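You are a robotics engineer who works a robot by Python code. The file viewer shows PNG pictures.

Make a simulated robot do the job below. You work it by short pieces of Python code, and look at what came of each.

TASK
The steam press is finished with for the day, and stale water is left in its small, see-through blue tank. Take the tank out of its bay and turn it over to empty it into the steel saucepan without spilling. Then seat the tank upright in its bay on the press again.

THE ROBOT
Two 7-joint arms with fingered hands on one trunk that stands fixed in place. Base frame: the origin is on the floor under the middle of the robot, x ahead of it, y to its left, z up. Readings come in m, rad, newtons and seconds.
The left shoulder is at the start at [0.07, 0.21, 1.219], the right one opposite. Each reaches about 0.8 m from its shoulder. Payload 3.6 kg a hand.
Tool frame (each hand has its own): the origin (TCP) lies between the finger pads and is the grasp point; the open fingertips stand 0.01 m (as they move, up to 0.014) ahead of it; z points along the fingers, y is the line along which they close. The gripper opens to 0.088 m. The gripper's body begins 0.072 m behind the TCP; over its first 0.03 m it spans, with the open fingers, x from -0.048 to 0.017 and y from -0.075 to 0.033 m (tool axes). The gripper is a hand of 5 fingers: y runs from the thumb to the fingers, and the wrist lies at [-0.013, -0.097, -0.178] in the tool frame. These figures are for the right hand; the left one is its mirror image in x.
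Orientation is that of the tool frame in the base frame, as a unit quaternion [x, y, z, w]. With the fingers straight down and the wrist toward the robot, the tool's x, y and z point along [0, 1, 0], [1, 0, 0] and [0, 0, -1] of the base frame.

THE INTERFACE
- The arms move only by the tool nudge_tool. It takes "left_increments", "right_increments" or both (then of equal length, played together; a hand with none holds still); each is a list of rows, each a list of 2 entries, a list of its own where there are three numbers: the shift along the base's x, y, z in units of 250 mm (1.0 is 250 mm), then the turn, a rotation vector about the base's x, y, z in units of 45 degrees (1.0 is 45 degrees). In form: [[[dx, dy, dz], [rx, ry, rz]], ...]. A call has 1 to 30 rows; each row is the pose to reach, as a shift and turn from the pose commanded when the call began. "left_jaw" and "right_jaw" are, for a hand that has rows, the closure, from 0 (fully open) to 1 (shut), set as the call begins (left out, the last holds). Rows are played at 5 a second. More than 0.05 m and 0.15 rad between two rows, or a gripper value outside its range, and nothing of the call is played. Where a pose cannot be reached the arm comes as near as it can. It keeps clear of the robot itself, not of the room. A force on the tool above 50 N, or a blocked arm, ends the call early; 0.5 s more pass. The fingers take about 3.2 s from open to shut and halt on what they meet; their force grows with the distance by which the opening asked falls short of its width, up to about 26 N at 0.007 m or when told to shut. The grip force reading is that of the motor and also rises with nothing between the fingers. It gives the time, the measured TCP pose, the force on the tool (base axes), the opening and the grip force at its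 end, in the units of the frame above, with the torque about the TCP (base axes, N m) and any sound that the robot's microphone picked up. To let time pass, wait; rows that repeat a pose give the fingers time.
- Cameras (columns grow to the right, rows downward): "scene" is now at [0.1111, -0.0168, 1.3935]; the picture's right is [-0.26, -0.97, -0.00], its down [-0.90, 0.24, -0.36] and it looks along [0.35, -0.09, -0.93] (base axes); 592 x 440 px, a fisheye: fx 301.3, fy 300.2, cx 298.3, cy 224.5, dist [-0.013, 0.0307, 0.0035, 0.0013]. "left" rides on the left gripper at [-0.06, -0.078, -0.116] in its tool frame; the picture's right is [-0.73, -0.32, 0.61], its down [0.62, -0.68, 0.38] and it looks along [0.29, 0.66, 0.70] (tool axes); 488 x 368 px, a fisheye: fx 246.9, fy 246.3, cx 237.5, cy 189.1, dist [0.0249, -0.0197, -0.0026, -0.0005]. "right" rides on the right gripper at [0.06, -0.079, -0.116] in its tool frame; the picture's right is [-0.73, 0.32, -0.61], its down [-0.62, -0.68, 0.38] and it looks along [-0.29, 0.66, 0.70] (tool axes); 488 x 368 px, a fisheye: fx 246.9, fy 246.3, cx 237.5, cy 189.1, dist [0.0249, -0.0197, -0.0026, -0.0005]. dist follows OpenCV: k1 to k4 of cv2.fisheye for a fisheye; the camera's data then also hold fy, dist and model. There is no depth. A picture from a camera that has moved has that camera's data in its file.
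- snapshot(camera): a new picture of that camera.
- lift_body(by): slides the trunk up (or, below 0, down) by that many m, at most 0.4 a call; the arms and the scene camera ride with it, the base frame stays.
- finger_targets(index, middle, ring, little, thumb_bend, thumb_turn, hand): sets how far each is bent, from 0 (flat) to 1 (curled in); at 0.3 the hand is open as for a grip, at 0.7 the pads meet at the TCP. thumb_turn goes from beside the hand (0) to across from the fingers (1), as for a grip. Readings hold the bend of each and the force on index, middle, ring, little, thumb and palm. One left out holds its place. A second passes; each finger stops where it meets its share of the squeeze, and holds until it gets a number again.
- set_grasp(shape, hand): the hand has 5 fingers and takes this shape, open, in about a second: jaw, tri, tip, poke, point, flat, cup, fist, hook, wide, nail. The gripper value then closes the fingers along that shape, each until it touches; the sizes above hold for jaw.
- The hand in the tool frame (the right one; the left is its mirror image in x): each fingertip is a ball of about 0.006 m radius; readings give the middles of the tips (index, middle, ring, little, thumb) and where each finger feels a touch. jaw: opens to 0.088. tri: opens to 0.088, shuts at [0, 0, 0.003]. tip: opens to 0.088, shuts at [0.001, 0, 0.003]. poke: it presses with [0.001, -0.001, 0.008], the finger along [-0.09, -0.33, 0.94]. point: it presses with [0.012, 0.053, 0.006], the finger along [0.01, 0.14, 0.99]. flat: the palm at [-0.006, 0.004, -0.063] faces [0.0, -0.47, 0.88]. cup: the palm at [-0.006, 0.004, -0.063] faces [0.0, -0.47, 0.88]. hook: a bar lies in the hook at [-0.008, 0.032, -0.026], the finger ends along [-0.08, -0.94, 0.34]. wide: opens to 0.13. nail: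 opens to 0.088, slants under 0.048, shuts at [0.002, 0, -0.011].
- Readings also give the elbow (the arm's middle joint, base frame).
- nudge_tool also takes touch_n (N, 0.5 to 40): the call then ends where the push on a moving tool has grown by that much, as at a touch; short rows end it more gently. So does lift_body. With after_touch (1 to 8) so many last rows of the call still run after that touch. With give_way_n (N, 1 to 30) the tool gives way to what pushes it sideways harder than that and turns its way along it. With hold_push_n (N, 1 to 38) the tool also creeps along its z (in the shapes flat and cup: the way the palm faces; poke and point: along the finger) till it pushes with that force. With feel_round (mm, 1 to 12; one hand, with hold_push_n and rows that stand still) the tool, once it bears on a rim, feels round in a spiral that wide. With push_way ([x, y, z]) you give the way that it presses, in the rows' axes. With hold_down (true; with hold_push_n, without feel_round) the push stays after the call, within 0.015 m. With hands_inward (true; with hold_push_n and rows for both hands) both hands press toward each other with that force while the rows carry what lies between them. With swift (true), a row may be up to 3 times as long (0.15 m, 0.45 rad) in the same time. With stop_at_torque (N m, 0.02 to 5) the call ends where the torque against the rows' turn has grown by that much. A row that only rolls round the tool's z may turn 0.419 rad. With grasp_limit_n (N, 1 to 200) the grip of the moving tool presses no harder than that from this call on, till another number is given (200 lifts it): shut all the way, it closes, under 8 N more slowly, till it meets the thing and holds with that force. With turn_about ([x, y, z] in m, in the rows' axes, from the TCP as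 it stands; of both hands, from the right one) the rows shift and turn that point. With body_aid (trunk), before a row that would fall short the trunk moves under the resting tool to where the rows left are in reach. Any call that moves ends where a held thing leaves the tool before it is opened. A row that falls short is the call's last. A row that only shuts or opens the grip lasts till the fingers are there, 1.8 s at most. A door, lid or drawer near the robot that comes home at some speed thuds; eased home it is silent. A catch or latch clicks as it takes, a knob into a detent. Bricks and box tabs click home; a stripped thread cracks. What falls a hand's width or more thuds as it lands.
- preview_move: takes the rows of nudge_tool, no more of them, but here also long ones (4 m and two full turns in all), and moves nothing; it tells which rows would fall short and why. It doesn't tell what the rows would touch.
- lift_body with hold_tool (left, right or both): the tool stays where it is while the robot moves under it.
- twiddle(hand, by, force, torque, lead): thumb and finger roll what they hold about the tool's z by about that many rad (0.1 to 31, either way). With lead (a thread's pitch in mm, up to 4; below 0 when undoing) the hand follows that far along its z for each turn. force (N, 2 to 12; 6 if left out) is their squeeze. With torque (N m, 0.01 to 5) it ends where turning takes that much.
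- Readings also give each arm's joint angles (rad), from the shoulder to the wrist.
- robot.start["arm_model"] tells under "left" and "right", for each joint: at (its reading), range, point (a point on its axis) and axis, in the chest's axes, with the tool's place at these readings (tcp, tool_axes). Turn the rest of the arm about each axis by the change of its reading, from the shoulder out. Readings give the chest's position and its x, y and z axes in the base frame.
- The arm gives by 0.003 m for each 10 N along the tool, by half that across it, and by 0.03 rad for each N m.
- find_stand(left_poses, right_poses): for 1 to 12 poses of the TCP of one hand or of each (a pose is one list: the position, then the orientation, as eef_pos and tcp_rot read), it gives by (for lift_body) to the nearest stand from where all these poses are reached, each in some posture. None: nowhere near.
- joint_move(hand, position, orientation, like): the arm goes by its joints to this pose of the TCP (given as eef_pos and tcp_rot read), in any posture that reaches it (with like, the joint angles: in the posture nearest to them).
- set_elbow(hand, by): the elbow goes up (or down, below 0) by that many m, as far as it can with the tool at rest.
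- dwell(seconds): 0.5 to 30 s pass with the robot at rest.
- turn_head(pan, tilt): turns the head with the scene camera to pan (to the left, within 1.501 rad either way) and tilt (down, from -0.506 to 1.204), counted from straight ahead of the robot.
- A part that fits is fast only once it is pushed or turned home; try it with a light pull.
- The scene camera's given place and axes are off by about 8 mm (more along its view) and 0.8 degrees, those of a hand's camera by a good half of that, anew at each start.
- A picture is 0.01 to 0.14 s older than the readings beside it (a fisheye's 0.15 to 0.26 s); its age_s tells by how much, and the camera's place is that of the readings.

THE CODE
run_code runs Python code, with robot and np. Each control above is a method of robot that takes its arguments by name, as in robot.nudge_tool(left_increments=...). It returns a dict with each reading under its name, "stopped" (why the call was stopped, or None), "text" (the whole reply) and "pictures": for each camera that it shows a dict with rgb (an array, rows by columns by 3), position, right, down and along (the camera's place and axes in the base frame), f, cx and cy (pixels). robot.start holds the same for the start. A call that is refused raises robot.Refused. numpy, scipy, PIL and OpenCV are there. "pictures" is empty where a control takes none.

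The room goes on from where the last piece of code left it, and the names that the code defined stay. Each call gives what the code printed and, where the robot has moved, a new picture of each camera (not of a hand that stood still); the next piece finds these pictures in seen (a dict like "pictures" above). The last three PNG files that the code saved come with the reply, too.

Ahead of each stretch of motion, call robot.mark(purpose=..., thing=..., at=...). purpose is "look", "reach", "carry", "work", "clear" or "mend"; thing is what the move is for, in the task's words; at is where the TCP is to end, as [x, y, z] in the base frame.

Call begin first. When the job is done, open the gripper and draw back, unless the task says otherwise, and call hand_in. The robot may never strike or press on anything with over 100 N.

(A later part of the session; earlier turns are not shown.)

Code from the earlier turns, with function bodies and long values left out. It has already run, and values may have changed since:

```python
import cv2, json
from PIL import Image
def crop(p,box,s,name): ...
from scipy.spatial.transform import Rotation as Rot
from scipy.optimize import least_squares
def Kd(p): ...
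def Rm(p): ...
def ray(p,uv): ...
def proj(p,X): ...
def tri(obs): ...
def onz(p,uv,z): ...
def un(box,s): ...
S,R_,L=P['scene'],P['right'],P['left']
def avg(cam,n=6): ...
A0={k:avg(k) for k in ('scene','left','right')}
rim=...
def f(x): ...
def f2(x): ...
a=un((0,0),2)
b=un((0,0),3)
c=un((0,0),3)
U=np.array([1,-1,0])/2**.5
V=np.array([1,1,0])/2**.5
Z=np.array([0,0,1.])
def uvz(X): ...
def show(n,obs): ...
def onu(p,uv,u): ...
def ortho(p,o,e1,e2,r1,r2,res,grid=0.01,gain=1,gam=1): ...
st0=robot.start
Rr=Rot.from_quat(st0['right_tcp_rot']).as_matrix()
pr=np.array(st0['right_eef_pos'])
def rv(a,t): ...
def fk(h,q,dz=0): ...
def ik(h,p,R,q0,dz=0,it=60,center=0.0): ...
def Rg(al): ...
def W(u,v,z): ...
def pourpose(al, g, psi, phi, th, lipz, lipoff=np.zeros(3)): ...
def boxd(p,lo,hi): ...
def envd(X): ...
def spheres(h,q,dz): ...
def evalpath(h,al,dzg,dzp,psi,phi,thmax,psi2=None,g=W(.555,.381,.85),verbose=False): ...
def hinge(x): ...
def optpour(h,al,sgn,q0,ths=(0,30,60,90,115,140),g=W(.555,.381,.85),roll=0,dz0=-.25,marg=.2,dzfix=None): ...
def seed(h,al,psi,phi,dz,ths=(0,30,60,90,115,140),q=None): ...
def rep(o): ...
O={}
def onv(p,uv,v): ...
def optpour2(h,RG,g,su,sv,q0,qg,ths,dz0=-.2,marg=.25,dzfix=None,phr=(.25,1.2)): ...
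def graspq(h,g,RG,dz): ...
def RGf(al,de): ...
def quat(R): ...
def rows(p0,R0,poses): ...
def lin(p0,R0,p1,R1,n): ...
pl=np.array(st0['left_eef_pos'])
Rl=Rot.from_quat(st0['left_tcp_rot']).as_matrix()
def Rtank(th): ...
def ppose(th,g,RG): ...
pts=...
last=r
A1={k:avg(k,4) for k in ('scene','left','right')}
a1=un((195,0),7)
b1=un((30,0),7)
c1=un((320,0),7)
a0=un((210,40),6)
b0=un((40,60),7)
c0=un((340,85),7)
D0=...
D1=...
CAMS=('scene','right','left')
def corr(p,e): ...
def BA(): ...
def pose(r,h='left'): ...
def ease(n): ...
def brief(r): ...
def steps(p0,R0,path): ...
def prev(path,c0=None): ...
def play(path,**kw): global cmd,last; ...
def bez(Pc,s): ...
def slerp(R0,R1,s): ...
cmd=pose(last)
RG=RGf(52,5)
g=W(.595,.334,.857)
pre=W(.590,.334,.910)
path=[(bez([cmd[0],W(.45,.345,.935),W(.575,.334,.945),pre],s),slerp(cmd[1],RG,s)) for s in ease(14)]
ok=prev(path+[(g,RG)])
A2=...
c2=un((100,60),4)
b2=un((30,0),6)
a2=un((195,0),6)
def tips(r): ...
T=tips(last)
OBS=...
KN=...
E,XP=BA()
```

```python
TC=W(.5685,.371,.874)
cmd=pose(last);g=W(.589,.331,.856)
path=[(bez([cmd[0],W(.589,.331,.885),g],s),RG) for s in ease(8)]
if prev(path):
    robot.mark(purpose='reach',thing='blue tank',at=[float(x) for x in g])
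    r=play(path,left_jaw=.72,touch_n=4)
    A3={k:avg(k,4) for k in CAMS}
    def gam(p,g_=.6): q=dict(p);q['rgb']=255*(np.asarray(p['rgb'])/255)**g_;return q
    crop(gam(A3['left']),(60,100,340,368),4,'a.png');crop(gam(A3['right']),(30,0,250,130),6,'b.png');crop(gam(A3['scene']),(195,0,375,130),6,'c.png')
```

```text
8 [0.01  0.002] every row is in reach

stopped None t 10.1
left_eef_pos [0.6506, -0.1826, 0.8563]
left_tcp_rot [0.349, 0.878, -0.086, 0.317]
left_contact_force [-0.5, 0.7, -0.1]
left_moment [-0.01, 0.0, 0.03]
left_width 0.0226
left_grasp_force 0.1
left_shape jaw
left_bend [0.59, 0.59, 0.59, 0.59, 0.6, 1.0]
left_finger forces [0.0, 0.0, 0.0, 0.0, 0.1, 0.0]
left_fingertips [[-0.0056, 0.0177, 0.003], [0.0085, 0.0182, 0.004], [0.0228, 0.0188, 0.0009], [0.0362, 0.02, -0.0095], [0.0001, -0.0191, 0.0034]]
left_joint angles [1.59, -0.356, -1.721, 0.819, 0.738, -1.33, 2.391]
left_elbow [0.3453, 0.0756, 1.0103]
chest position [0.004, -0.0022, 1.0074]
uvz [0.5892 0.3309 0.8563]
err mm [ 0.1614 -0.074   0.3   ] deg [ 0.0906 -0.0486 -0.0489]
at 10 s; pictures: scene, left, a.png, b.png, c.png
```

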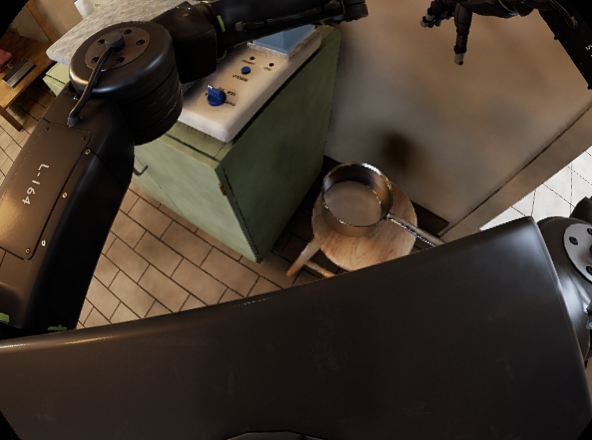

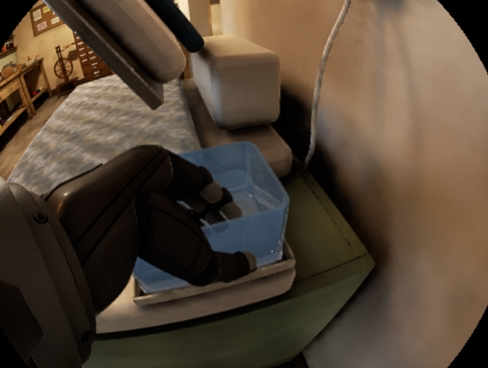

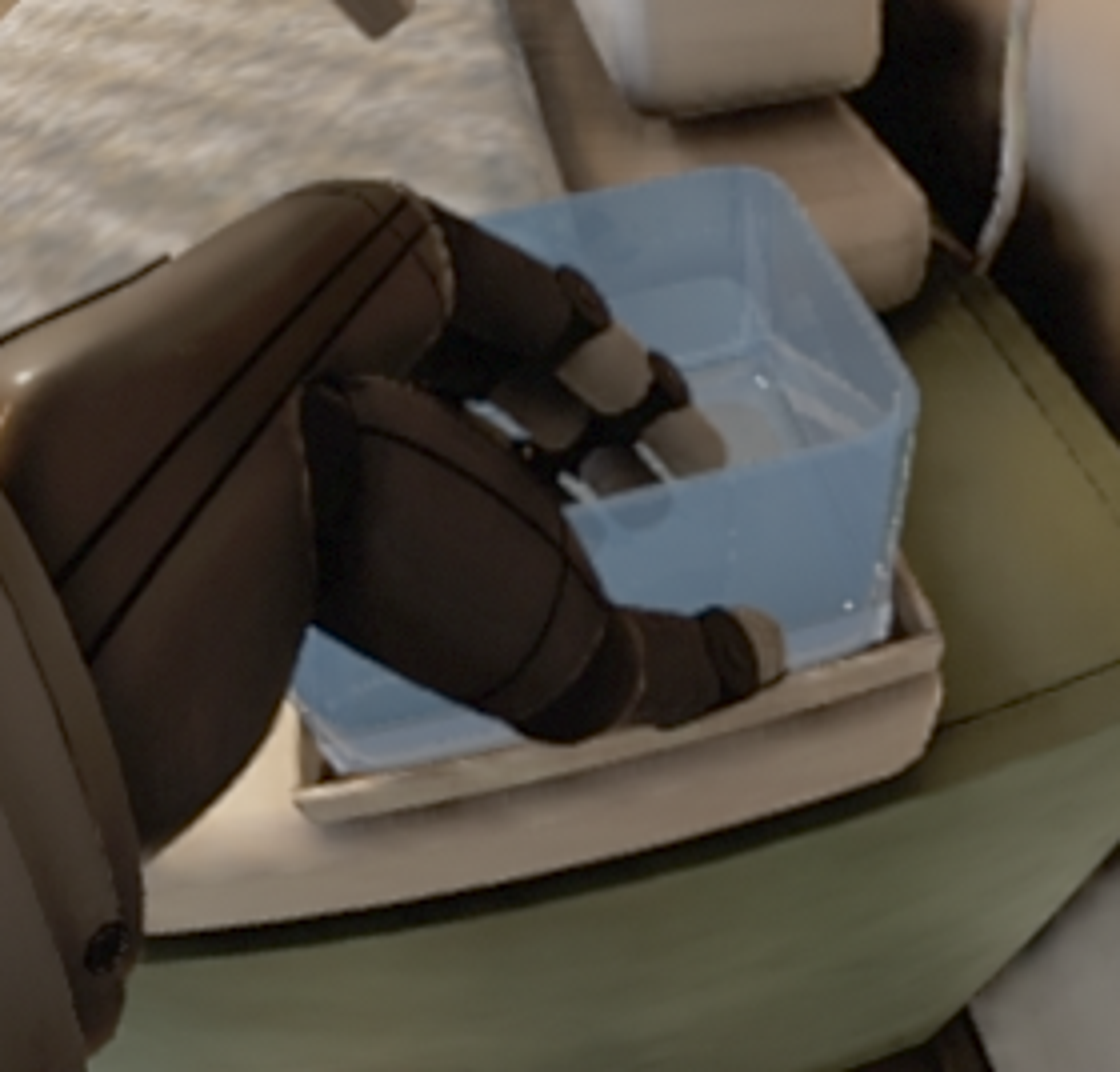

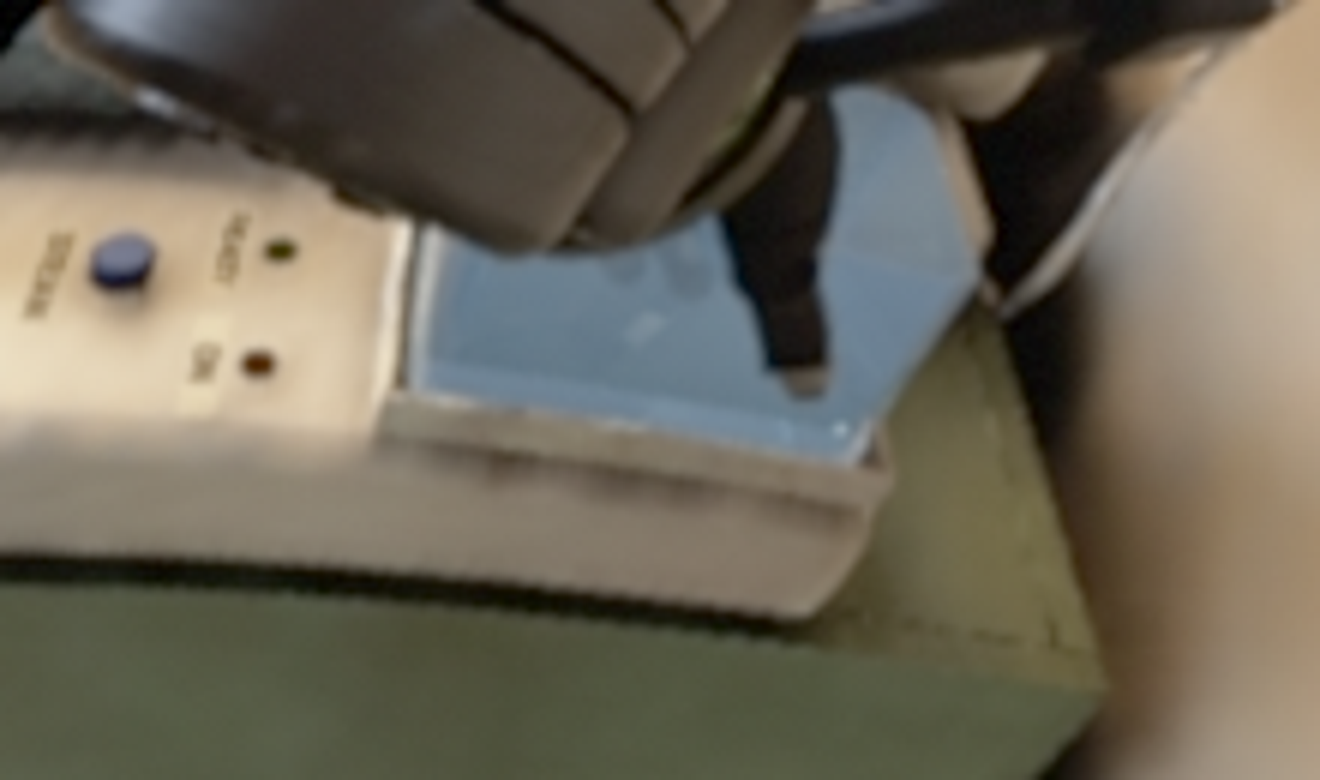

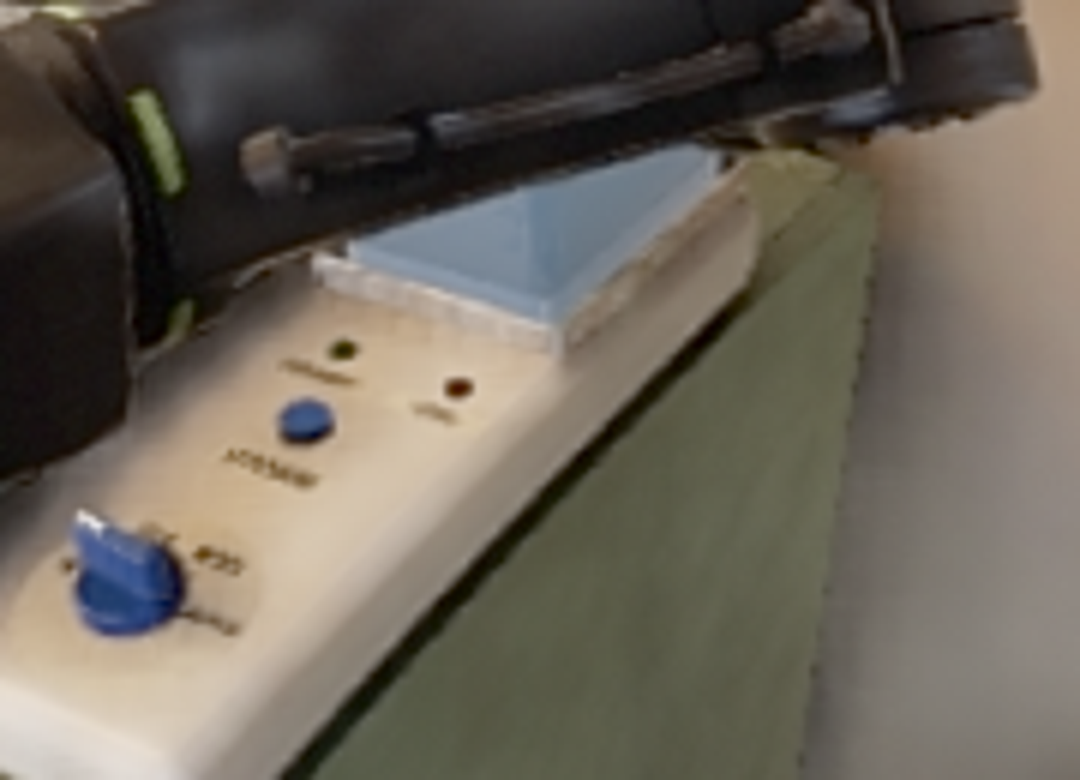

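```python
G0=pose(last);GC=cmd
r=play([cmd],left_jaw=1.0);print(r['text'])
A4={k:avg(k,4) for k in CAMS}
crop(gam(A4['left']),(60,100,340,368),4,'a.png');crop(gam(A4['right']),(30,0,250,130),6,'b.png')
```

```text
stopped None t 11.6
left_eef_pos [0.6507, -0.1839, 0.8563]
left_tcp_rot [0.351, 0.877, -0.086, 0.316]
left_contact_force [0.4, -0.8, 0.1]
left_mean force [0.08, -0.27, 0.02]
left_moment [0.11, 0.05, -0.11]
left_width 0.0013
left_grasp_force 25.6
left_shape jaw
left_bend [0.71, 0.71, 0.71, 0.71, 0.69, 1.0]
left_finger forces [11.7, 5.9, 4.9, 2.0, 24.0, 0.1]
left_fingertips [[-0.0026, 0.0037, 0.0035], [0.0077, 0.004, 0.0006], [0.0239, 0.0033, 0.0013], [0.0356, 0.0031, -0.0102], [0.0002, -0.005, 0.0022]]
left_touch [[-0.0035, 0.0006, 0.0024], [0.0079, -0.0005, 0.0007], [0.0239, -0.0009, 0.0009], [0.0359, -0.0006, -0.0096], [0.0002, -0.0037, 0.0019]]
left_joint angles [1.59, -0.358, -1.721, 0.817, 0.738, -1.33, 2.388]
left_elbow [0.3453, 0.0756, 1.0103]
chest position [0.0042, -0.0027, 1.0074]
uvz [0.5902 0.3301 0.8563]
err mm [ 1.1513 -0.9226  0.3   ] deg [ 0.1316  0.0554 -0.3001]
t: 11.6
left_eef_pos: [0.6507, -0.1839, 0.8563]
left_tcp_rot: [0.351, 0.877, -0.086, 0.316]
left_contact_force: [0.4, -0.8, 0.1]
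left_mean force: [0.08, -0.27, 0.02]
left_moment: [0.11, 0.05, -0.11]
left_width: 0.0013
left_grasp_force: 25.6
left_shape: jaw
left_bend: [0.71, 0.71, 0.71, 0.71, 0.69, 1.0]
left_finger forces: [11.7, 5.9, 4.9, 2.0, 24.0, 0.1]
left_fingertips: [[-0.0026, 0.0037, 0.0035], [0.0077, 0.004, 0.0006], [0.0239, 0.0033, 0.0013], [0.0356, 0.0031, -0.0102], [0.0002, -0.005, 0.0022]]
left_touch: [[-0.0035, 0.0006, 0.0024], [0.0079, -0.0005, 0.0007], [0.0239, -0.0009, 0.0009], [0.0359, -0.0006, -0.0096], [0.0002, -0.0037, 0.0019]]
left_joint angles: [1.59, -0.358, -1.721, 0.817, 0.738, -1.33, 2.388]
left_elbow: [0.3453, 0.0756, 1.0103]
right_eef_pos: [0.4502, -0.3466, 0.9296]
right_tcp_rot: [0.707, 0.707, 0.001, -0.001]
right_contact_force: [-0.3, -0.4, -0.4]
right_mean force: [-0.02, -0.14, 0.23]
right_moment: [0.0, -0.03, 0.03]
right_width: 0.0878
right_grasp_force: 0.0
right_shape: jaw
right_bend: [0.3, 0.3, 0.3, 0.3, 0.3, 0.97]
right_finger forces: [0.0, 0.0, 0.0, 0.1, 0.0, 0.0]
right_fingertips: [[0.0039, 0.0484, 0.0018], [-0.0091, 0.0496, 0.0028], [-0.0223, 0.0499, -0.0001], [-0.0355, 0.0485, -0.0162], [0.0003, -0.0493, 0.0005]]
right_joint angles: [1.141, 1.463, -0.749, 2.161, -1.791, 1.417, -2.473]
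right_elbow: [0.1272, -0.5126, 1.0052]
left joints allow a turn about the tool's z of: [2.793, 0.0]
trunk travel left (down, up): [-0.544, 0.396]
chest position: [0.0042, -0.0027, 1.0074]
chest axes: [[1.0, -0.0001, -0.0028], [0.0001, 1.0, 0.0027], [0.0028, -0.0027, 1.0]]
head pan, tilt: [-0.262, 1.201]
at 12 s; pictures: scene, left, a.png, b.png
```

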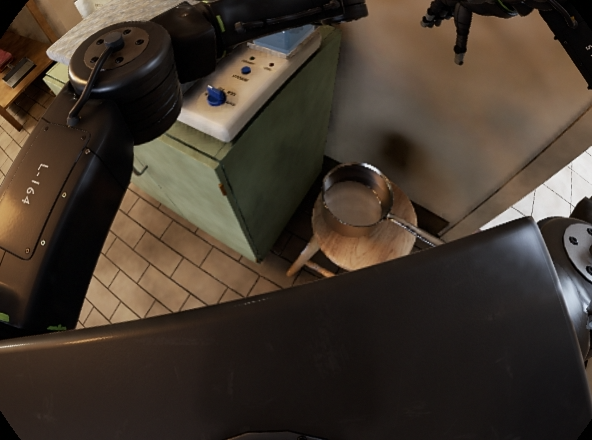

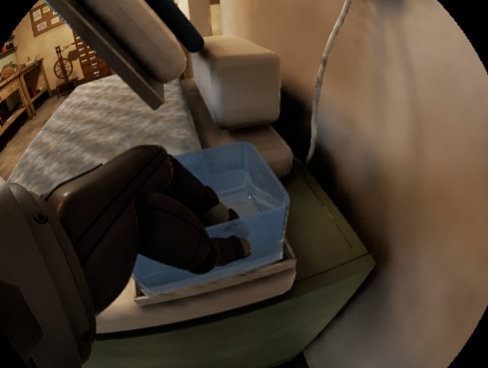

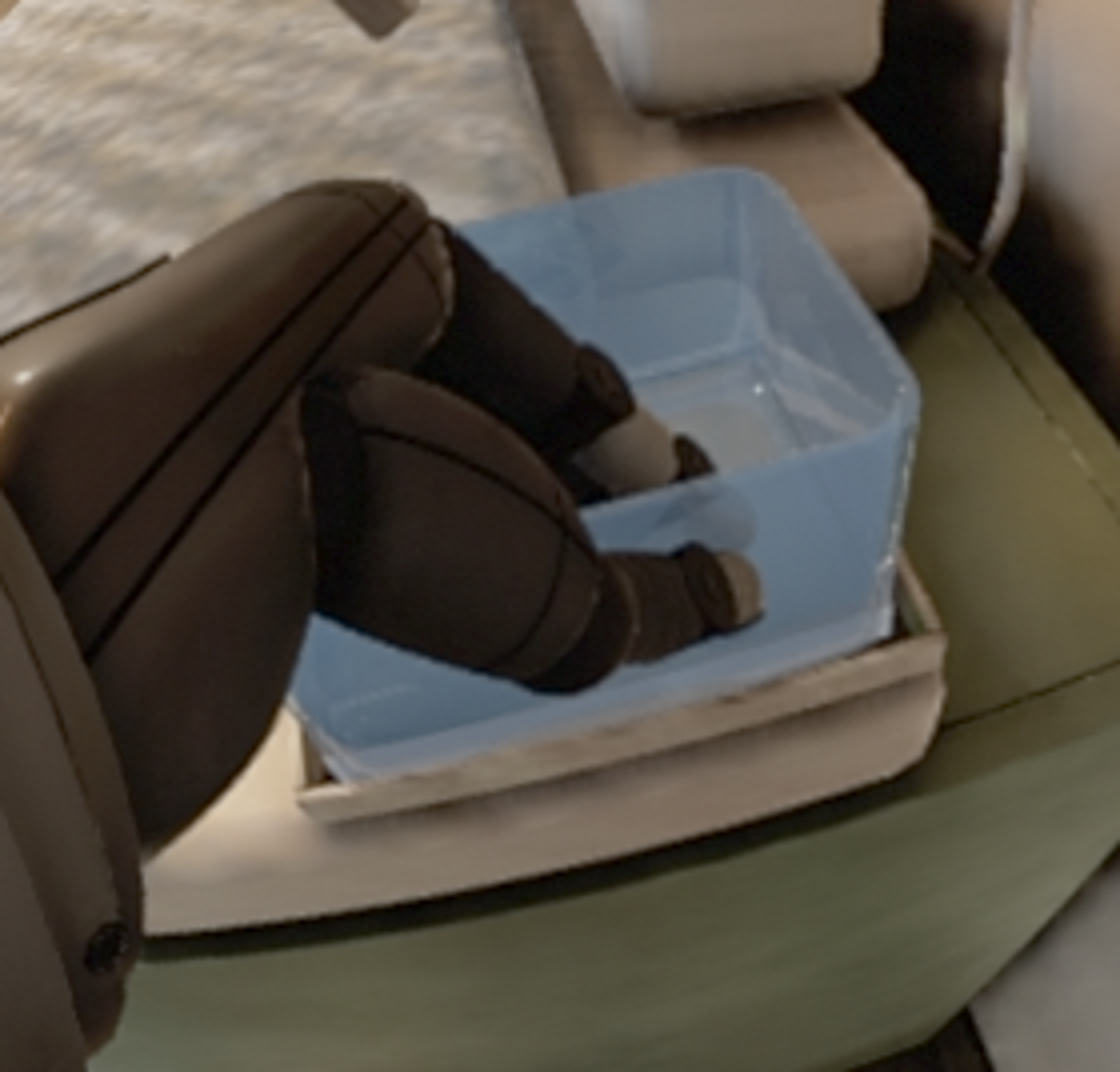

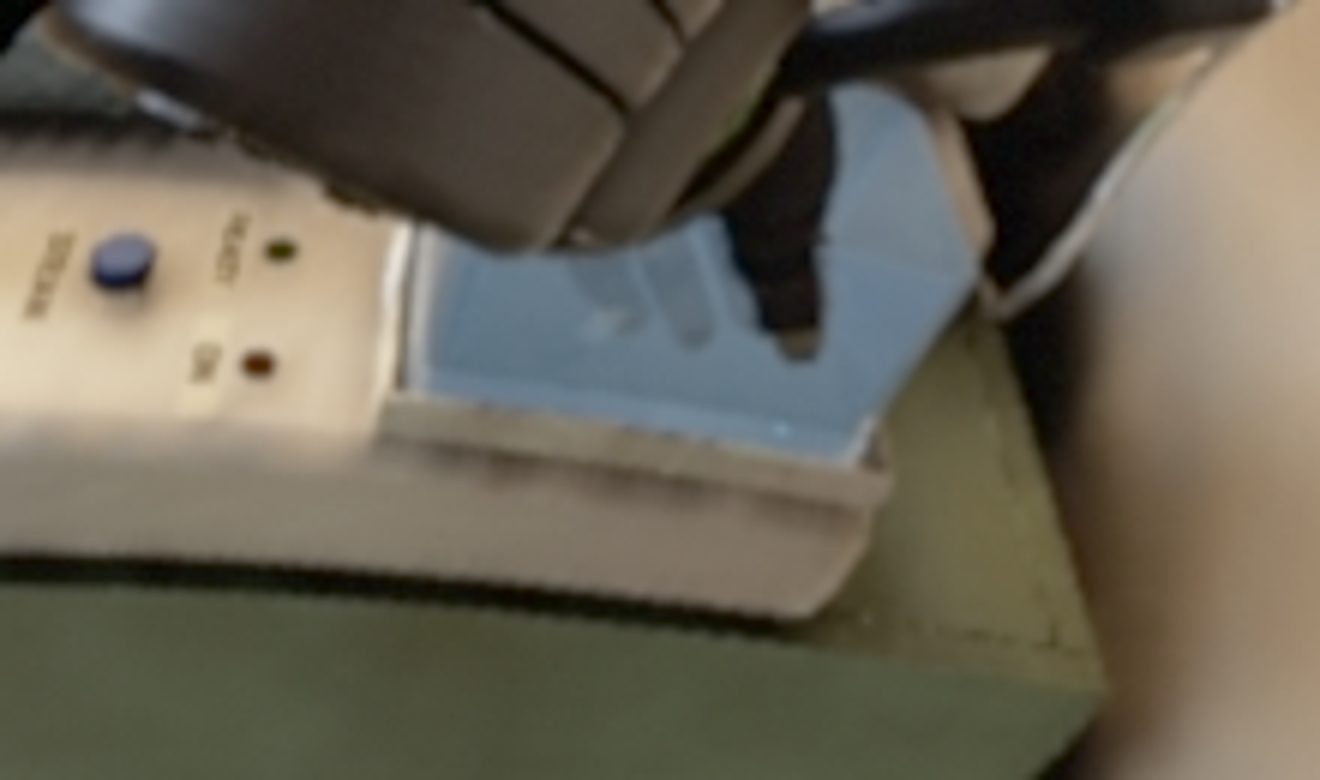

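```python
G1=pose(last)
up=g+Z*.036
path=[(g+s*(up-g),RG) for s in ease(7)]
if prev(path):
    robot.mark(purpose='carry',thing='blue tank',at=[float(x) for x in up])
    r=play(path,touch_n=10)
    A5={k:avg(k,4) for k in CAMS}
    crop(gam(A5['left']),(60,100,340,368),4,'a.png');crop(gam(A5['right']),(30,0,250,130),6,'b.png');crop(gam(A5['scene']),(195,0,375,130),6,'c.png')
```

```text
7 [0.008 0.   ] every row is in reach

stopped None t 13.7
left_eef_pos [0.6508, -0.1846, 0.8931]
left_tcp_rot [0.348, 0.878, -0.088, 0.317]
left_contact_force [-0.3, -0.6, -1.6]
left_moment [-0.09, -0.03, -0.06]
left_width 0.0001
left_grasp_force 25.6
left_shape jaw
left_bend [0.69, 0.71, 0.72, 0.72, 0.7, 1.0]
left_finger forces [16.8, 7.1, 2.6, 0.1, 25.5, 0.0]
left_fingertips [[-0.0049, 0.0058, 0.0037], [0.0072, 0.004, 0.002], [0.0234, 0.0004, 0.0001], [0.0346, 0.0016, -0.0106], [-0.0018, -0.0037, 0.0017]]
left_touch [[-0.005, 0.003, 0.0034], [0.006, -0.0001, 0.0004], [0.0221, -0.0042, -0.0017], None, [-0.0008, -0.0013, 0.0022]]
left_joint angles [1.648, -0.353, -1.662, 0.822, 0.763, -1.368, 2.34]
left_elbow [0.3492, 0.0756, 1.0284]
chest position [0.0043, -0.0023, 1.0074]
uvz [0.5907 0.3297 0.8931]
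err mm [ 1.717  -1.3468  1.1   ] deg [-0.1407 -0.1531 -0.0208]
at 14 s; pictures: scene, left, a.png, b.png, c.png
```

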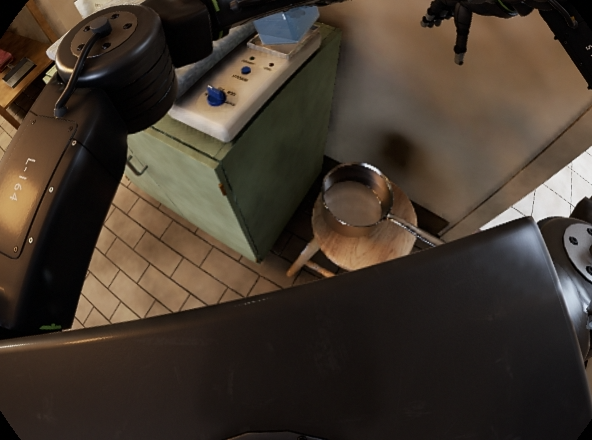

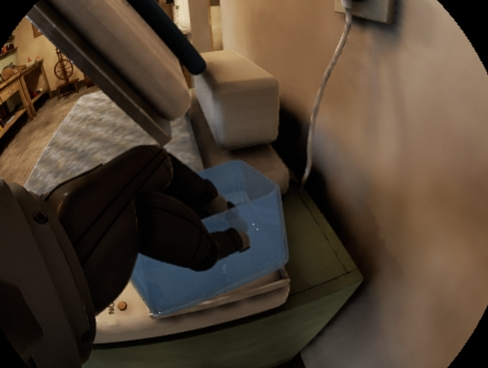

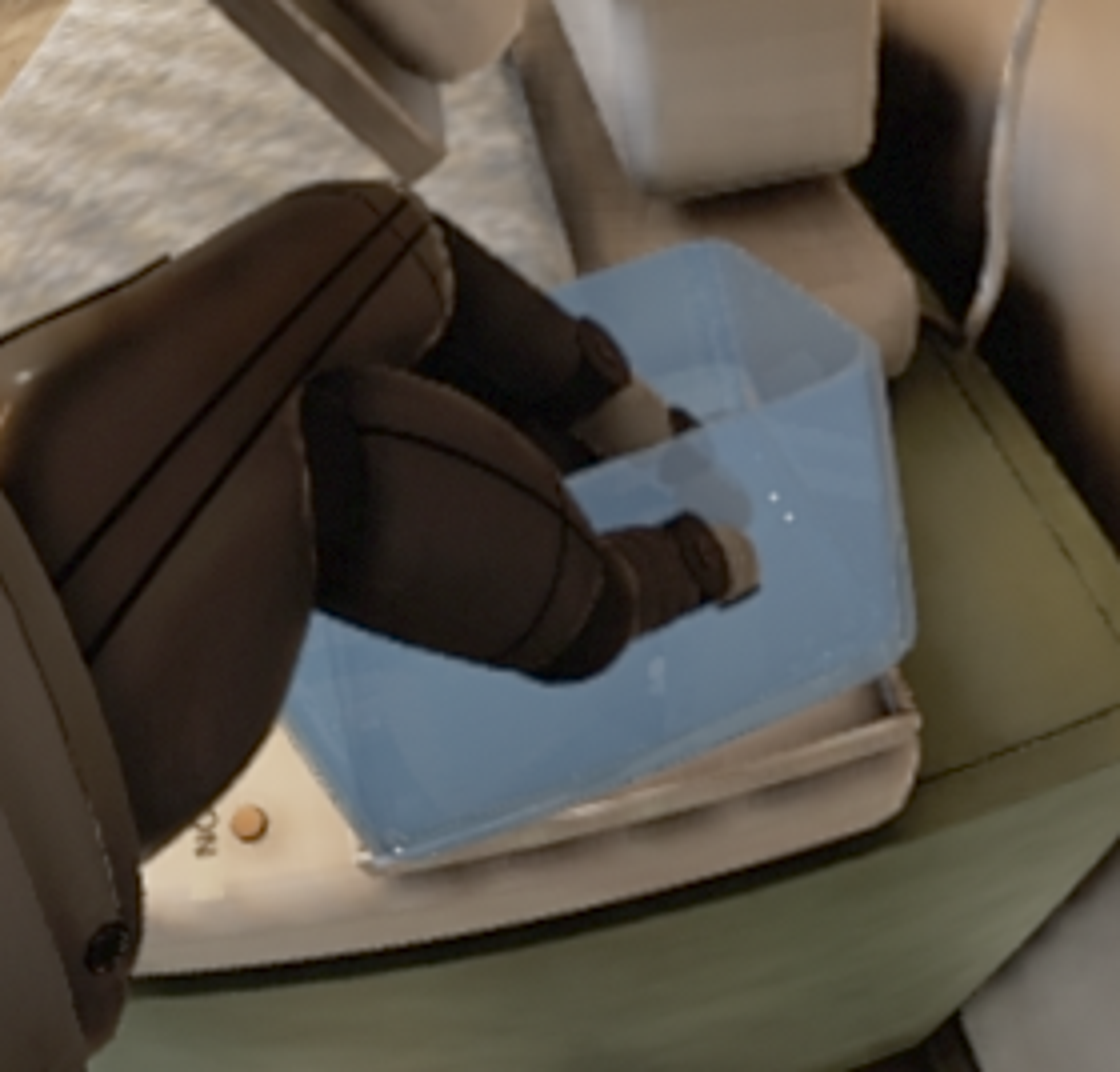

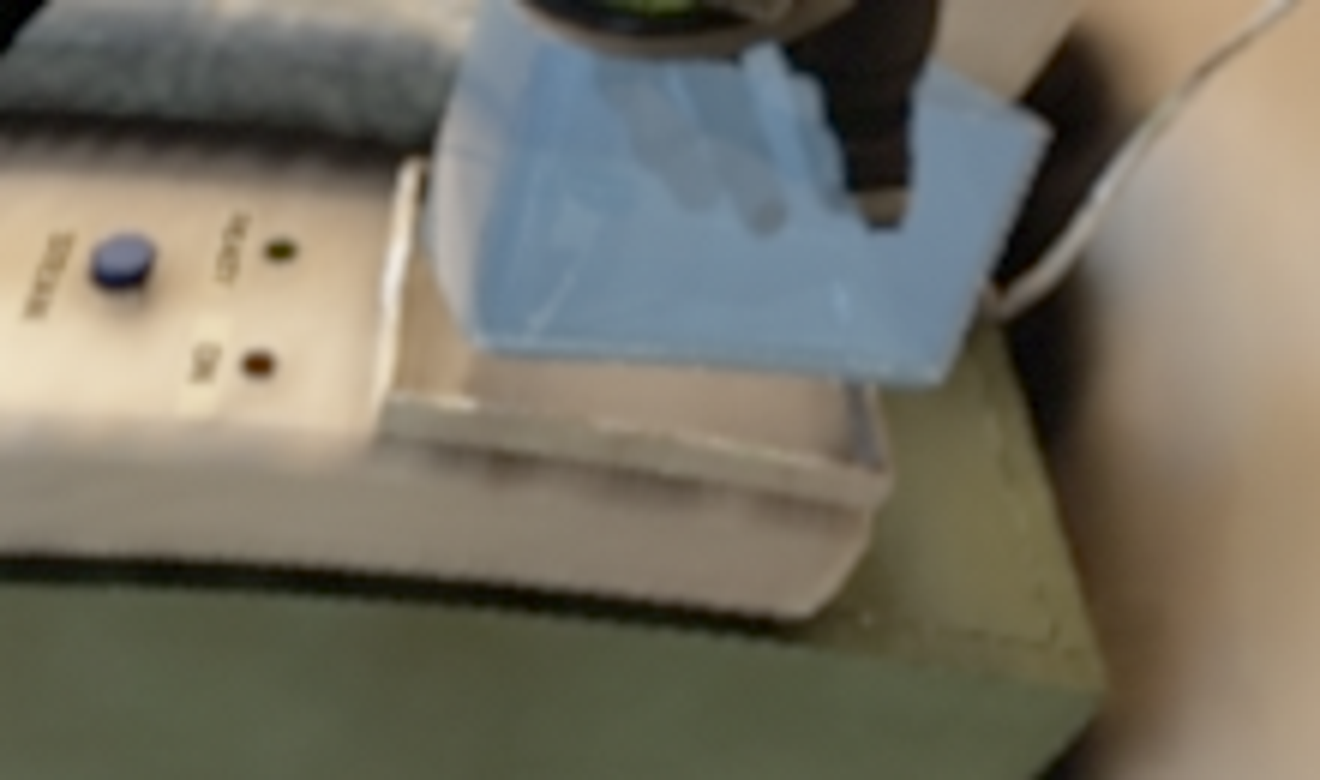

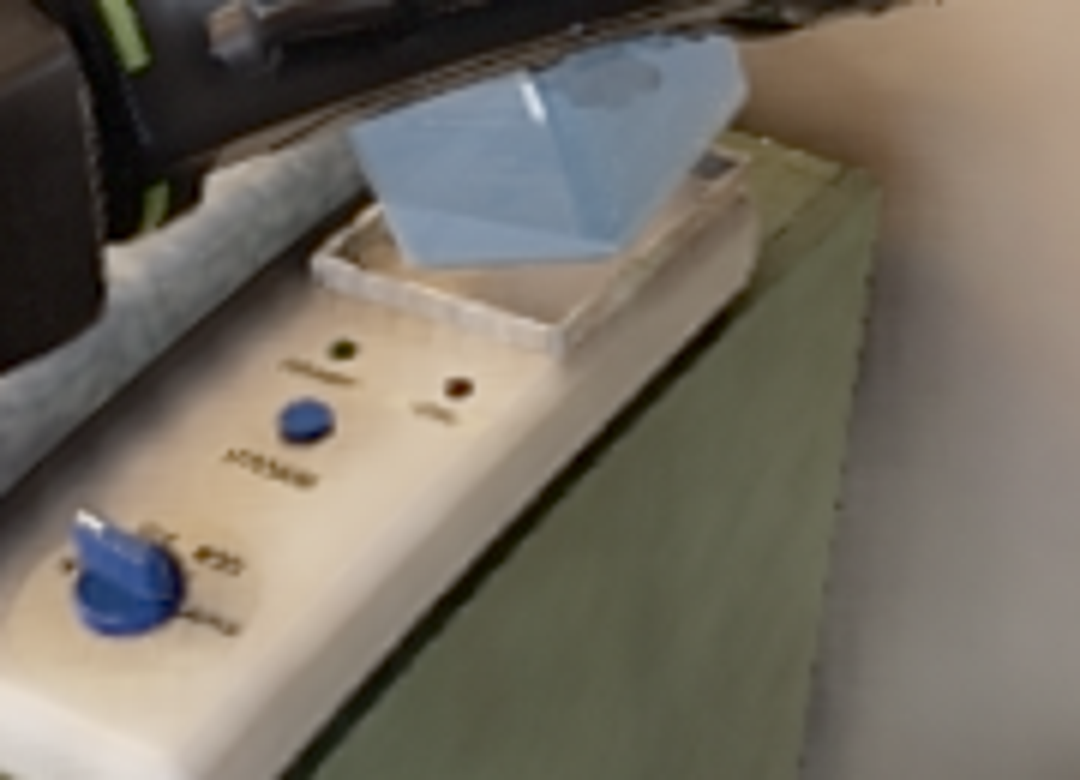

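```python
from scipy.spatial import ConvexHull
def loop(hu,hv,rc,z):
    Pq=[]
    for su,sv,a0_ in ((1,1,0),(-1,1,90),(-1,-1,180),(1,-1,270)):
        for t in np.radians(a0_+np.linspace(0,90,7)): Pq.append([su*(hu-rc)+rc*np.cos(t),sv*(hv-rc)+rc*np.sin(t),z])
    Pq=np.array(Pq);out=[]
    for p_,q_ in zip(Pq,np.roll(Pq,-1,0)):
        n=12 if np.linalg.norm(q_-p_)>.02 else 1
        out+=[p_+(q_-p_)*k/n for k in range(n)]
    return np.array(out)
B0=np.c_[U,V,Z]
DIM=[.0605,.042,.011,.070,.0]
def loops(t,R,dim=None):
    d=dim if dim is not None else DIM
    return t+loop(d[0],d[1],d[2],0)@R.T,t+loop(d[0]-d[4],d[1]-d[4],d[2],-d[3])@R.T
def pd(pt,poly):
    a_=poly;b_=np.roll(poly,-1,0);e=b_-a_;s=np.clip(((pt-a_)*e).sum(1)/((e*e).sum(1)+1e-12),0,1)
    d=pt-(a_+s[:,None]*e);i=np.argmin((d*d).sum(1));return np.linalg.norm(d[i])*np.sign(e[i,0]*d[i,1]-e[i,1]*d[i,0])
def tres(t,R,obs,dim=None):
    top,bot=loops(t,R,dim);out=[]
    for p,kind,uvs in obs:
        o=np.array(p['position']);w=t-o;w/=np.linalg.norm(w);e1=np.cross(w,[.3,.5,.8]);e1/=np.linalg.norm(e1);e2=np.cross(w,e1)
        pp=lambda D: p['f']*np.c_[D@e1/(D@w),D@e2/(D@w)]
        if kind=='top': poly=pp(top-o)
        elif kind=='bot': poly=pp(bot-o)
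        else: q_=pp(np.r_[top,bot]-o);poly=q_[ConvexHull(q_).vertices]
        out+=[pd(x,poly) for x in pp(np.array([ray(p,uv)[1] for uv in uvs]))]
    return np.array(out)
def tfit(t0,R0,obs):
    f=lambda x:np.r_[tres(t0+x[:3],Rot.from_rotvec(x[3:]).as_matrix()@R0,obs),x[:3]/.05,x[3:]/.7]
    r=least_squares(f,np.zeros(6),x_scale=[.001]*3+[.02]*3,diff_step=None)
    print('fit rms',np.sqrt(np.mean(r.fun**2)).round(2),'max',abs(r.fun).max().round(2))
    return t0+r.x[:3],Rot.from_rotvec(r.x[3:]).as_matrix()@R0
def over(p,box,s,name,polys,g_=.6):
    im=Image.fromarray(gam(p,g_)['rgb'].astype(np.uint8)).crop(box);im=np.array(im.resize((im.width*s,im.height*s),Image.BICUBIC))
    for X,col in zip(polys,[(255,0,0),(255,255,0),(0,255,0),(255,0,255),(0,255,255)]):
        uv=(proj(p,X)-box[:2]+.5)*s-.5;cv2.polylines(im,[np.round(uv).astype(np.int32)],True,col,1)
    Image.fromarray(im).save(name)
def C(A,k): return corr(A[k],E[k])
def M(f,l): return [f(*q) for q in l]
def tshow(t,R): print('tank rim centre',uvz(t),'rot uvz deg',np.degrees(uvz(Rot.from_matrix(R@B0.T).as_rotvec())).round(1),'low',loops(t,R)[1][:,2].min().round(4))
c3=un((60,100),4)
# the seated tank, for its size
obs0=[(C(A3,'left'),'top',M(c3,[(500,211),(600,189),(720,166),(775,177),(850,280),(905,368),(800,455),(700,478),(600,501)])),(C(A3,'left'),'sil',M(c3,[(908,500),(895,600),(315,735)])),
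(C(A1,'left'),'top',M(c1,[(300,95),(500,64),(166,250),(162,420),(280,510),(500,492),(640,210)])),(C(A1,'left'),'sil',M(c1,[(220,630),(270,750),(730,700)])),
(C(A1,'right'),'top',M(b1,[(720,30),(950,90),(1105,215),(700,240),(950,300)])),(C(A1,'right'),'sil',M(b1,[(1090,400),(1020,505),(545,140),(478,400)])),
(C(A1,'scene'),'top',M(a1,[(480,65),(780,12),(500,168),(750,115)])),(C(A1,'scene'),'sil',M(a1,[(846,100),(842,195),(403,190),(410,280)]))]
rr=least_squares(lambda x:np.r_[tres(x[:3],rv(Z,x[3])@B0,obs0,[x[4],x[5],x[6],.07,x[7]]),(x[6]-.011)/.003],np.r_[TC,0,.0605,.042,.011,0],x_scale=.001)
print(uvz(rr.x[:3]),rr.x[3:],np.sqrt(np.mean(rr.fun**2)))
TC=rr.x[:3].copy();DIM=[rr.x[4],rr.x[5],rr.x[6],.070,rr.x[7]];B1=rv(Z,rr.x[3])@B0
obs=[(C(A5,'left'),'top',M(c3,[(600,273),(690,242),(790,285),(850,323),(800,393),(700,430),(600,465)])),(C(A5,'left'),'sil',M(c3,[(890,450),(910,600),(320,785)])),(C(A5,'left'),'bot',M(c3,[(850,688),(650,778),(450,853)])),
(C(A5,'right'),'bot',M(b2,[(520,356),(700,372),(900,386),(455,300)])),(C(A5,'right'),'sil',M(b2,[(1020,205),(965,330),(990,95),(455,85)])),
(C(A5,'scene'),'bot',M(a2,[(440,266),(580,262),(660,200),(720,132)])),(C(A5,'scene'),'sil',M(a2,[(365,170),(395,232),(742,65)]))]
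t5,R5=tfit(TC+.03*Z,B0,obs);tshow(t5,R5)
over(C(A5,'left'),(60,100,340,368),4,'a.png',loops(t5,R5));over(C(A5,'right'),(30,0,250,130),6,'b.png',loops(t5,R5));over(C(A5,'scene'),(195,0,375,130),6,'c.png',loops(t5,R5))
p_,R_t=pose(last);print('tank axes in tool',R_t.T@R5);print('tips in tank',(tips(last)-t5)@R5)
```

```text
[0.5691 0.3713 0.8733] [ 0.0053  0.0591  0.0412  0.0081 -0.0009] 0.6562801289200086
fit rms 0.85 max 2.43
tank rim centre [0.5646 0.3759 0.8981] rot uvz deg [-18.2  -0.9   8. ] low 0.8182
tank axes in tool [[-0.7751  0.2977 -0.5573]
 [ 0.0857  0.9234  0.3742]
 [ 0.6261  0.2422 -0.7412]]
tips in tank [[ 0.0261 -0.0406 -0.018 ]
 [ 0.0155 -0.0391 -0.0241]
 [ 0.0015 -0.038  -0.0331]
 [-0.0138 -0.0362 -0.031 ]
 [ 0.0216 -0.0489 -0.0218]]
at 14 s; pictures: a.png, b.png, c.png
```

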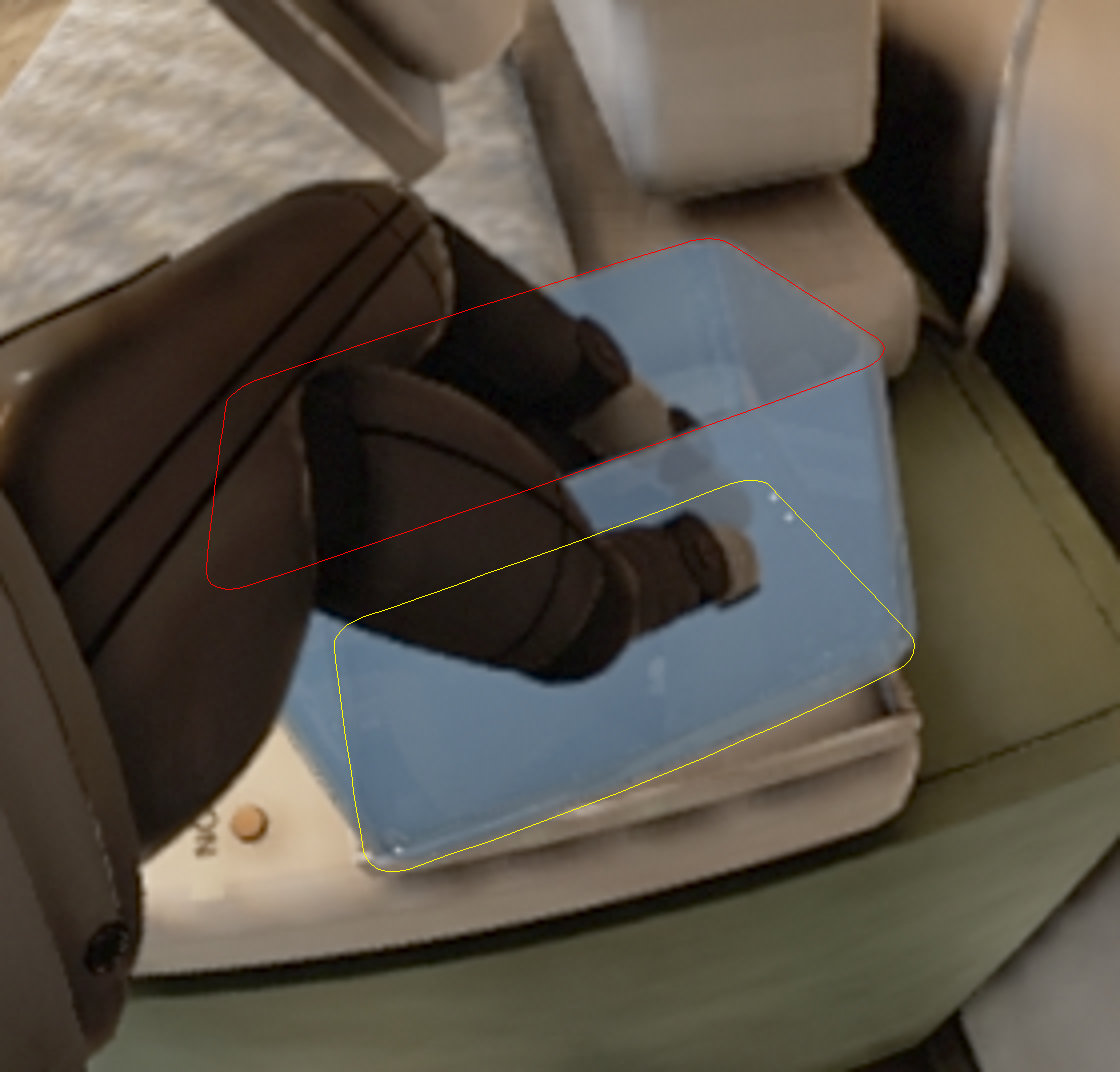

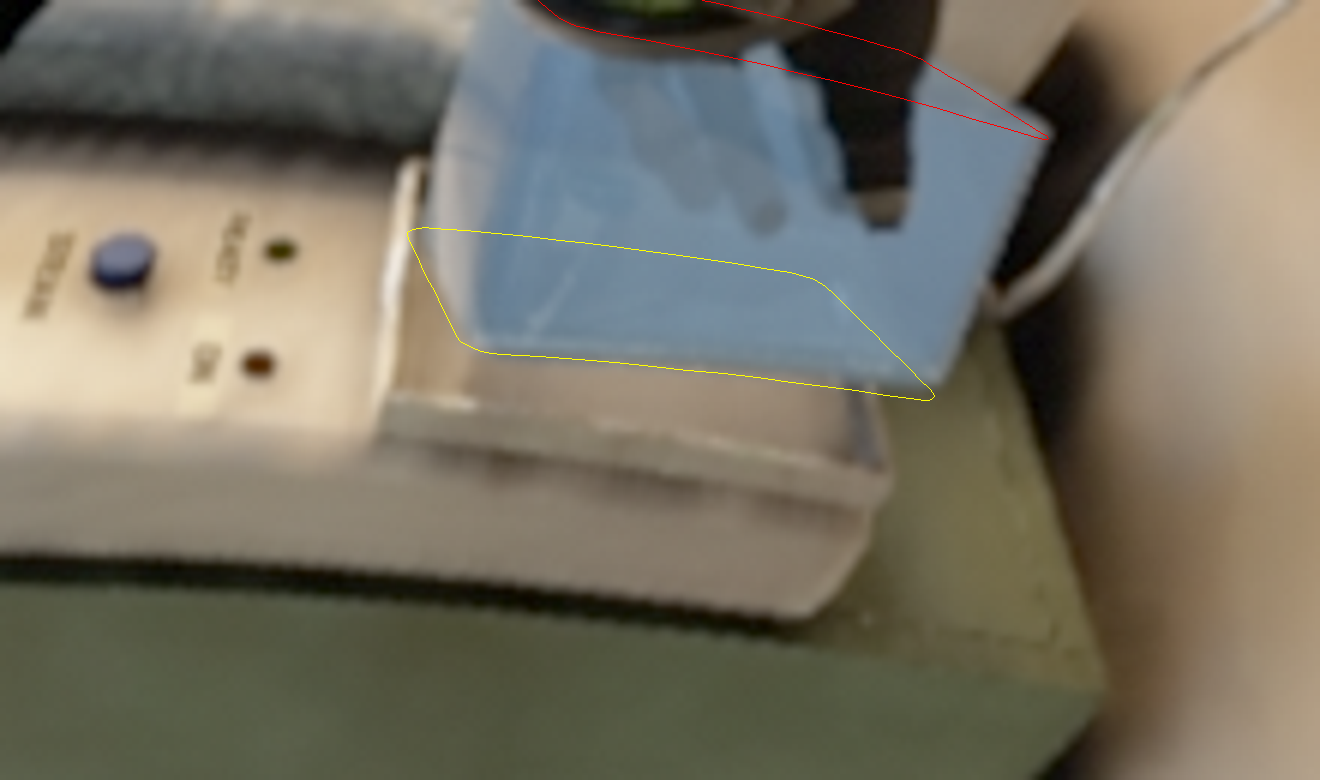

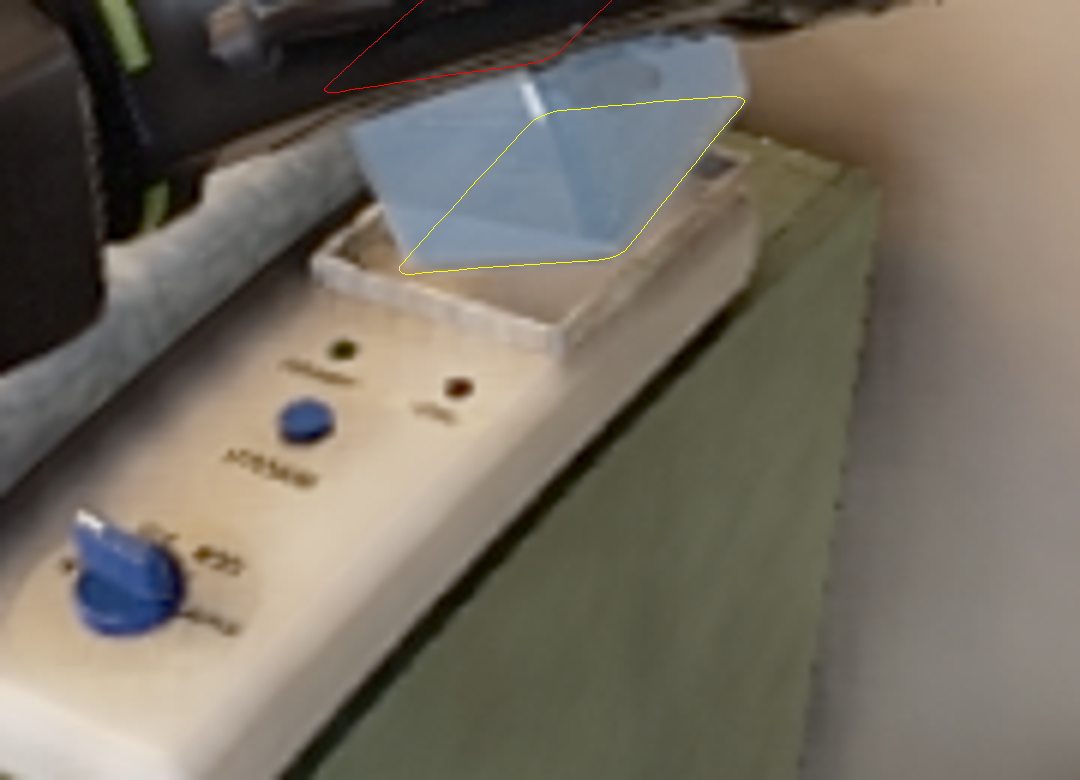

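```python
H=R_t.T@R5;tcpT=(p_-t5)@R5
RGe=B0@H.T;ge=TC+B0@tcpT;print(tcpT,uvz(ge))
# pan again, with corrected cameras
cm={id(S):'scene',id(R_):'right',id(L):'left'}
rimc=[(corr(p,E[cm[id(p)]]),uv) for p,uv in rim]
rp=least_squares(lambda x:[np.linalg.norm(onz(p,uv,x[2])[:2]-x[:2])-x[3] for p,uv in rimc],[.4,-.25,.52,.09]);print('pan',rp.x,np.std(rp.fun))
PAN=rp.x[:3].copy()
qg=np.array(last['left_joint angles'])
for thm in (120,135):
    o=optpour2('left',RGe,ge,1,-1,O['lc',50][1],qg,(0,25,50,75,100,thm),phr=(.15,.8),dzfix=-.21,marg=.2);rep(o)
```

```text
[ 0.0195 -0.0454 -0.0201] [0.5886 0.3259 0.8532]
pan [ 0.3897 -0.2502  0.5419  0.0868] 0.0015809923070791388
cost 0.032 dz -0.210
   [ 0.96 -0.2  -2.08  1.36 -0.31 -1.17  2.53] t0 ph0 head-94 yaw-40 cl0.045 tr0.073 m0.20 [ 0.412 -0.288  0.623] [0.31 0.12 0.83] [ 0.26 -0.13  0.69]
   [ 0.97 -0.19 -2.13  1.38 -0.46 -1.2   2.19] t25 ph49 head-145 yaw-51 cl0.045 tr0.068 m0.21 [ 0.401 -0.283  0.616] [0.31 0.13 0.83] [ 0.26 -0.12  0.68]
   [ 0.98 -0.16 -2.2   1.39 -0.6  -1.21  1.84] t50 ph43 head-148 yaw-60 cl0.046 tr0.065 m0.20 [ 0.396 -0.264  0.597] [0.31 0.14 0.82] [ 0.26 -0.1   0.66]
   [ 0.97 -0.17 -2.26  1.35 -0.7  -1.18  1.48] t75 ph35 head-153 yaw-66 cl0.048 tr0.064 m0.23 [ 0.394 -0.252  0.572] [0.31 0.14 0.82] [ 0.25 -0.09  0.65]
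   [ 0.96 -0.18 -2.33  1.32 -0.79 -1.14  1.11] t100 ph26 head-161 yaw-67 cl0.051 tr0.063 m0.22 [ 0.396 -0.238  0.553] [0.31 0.14 0.82] [ 0.25 -0.08  0.63]
   [ 0.96 -0.19 -2.37  1.29 -0.88 -1.1   0.8 ] t120 ph18 head-171 yaw-67 cl0.052 tr0.061 m0.20 [ 0.396 -0.236  0.552] [0.3  0.13 0.82] [ 0.25 -0.08  0.62]
cost 0.036 dz -0.210
   [ 0.95 -0.2  -2.06  1.34 -0.31 -1.16  2.52] t0 ph0 head-96 yaw-40 cl0.045 tr0.077 m0.20 [ 0.418 -0.288  0.623] [0.31 0.12 0.82] [ 0.27 -0.13  0.69]
   [ 0.95 -0.18 -2.11  1.36 -0.48 -1.19  2.18] t25 ph50 head-145 yaw-50 cl0.046 tr0.072 m0.22 [ 0.407 -0.282  0.616] [0.31 0.13 0.82] [ 0.26 -0.12  0.68]
   [ 0.95 -0.15 -2.17  1.38 -0.63 -1.21  1.83] t50 ph44 head-148 yaw-59 cl0.050 tr0.063 m0.20 [ 0.396 -0.264  0.597] [0.31 0.14 0.82] [ 0.25 -0.1   0.66]
   [ 0.93 -0.16 -2.23  1.34 -0.75 -1.16  1.46] t75 ph36 head-154 yaw-66 cl0.055 tr0.057 m0.24 [ 0.385 -0.259  0.572] [0.3  0.14 0.81] [ 0.25 -0.09  0.64]
   [ 0.91 -0.18 -2.29  1.3  -0.86 -1.11  1.08] t100 ph27 head-163 yaw-69 cl0.058 tr0.051 m0.22 [ 0.379 -0.251  0.553] [0.3  0.13 0.81] [ 0.24 -0.09  0.63]
   [ 0.91 -0.18 -2.37  1.24 -1.   -1.07  0.56] t135 ph9 head179 yaw-64 cl0.045 tr0.056 m0.20 [ 0.393 -0.235  0.552] [0.3  0.13 0.81] [ 0.25 -0.07  0.6 ]
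at 14 s; pictures: none, as the robot has not moved
```

```python
crop(gam(A1['scene']),(270,145,450,290),7,'a.png');crop(gam(A1['right']),(0,210,180,368),7,'b.png')
```

```text
at 14 s; pictures: a.png, b.png
```

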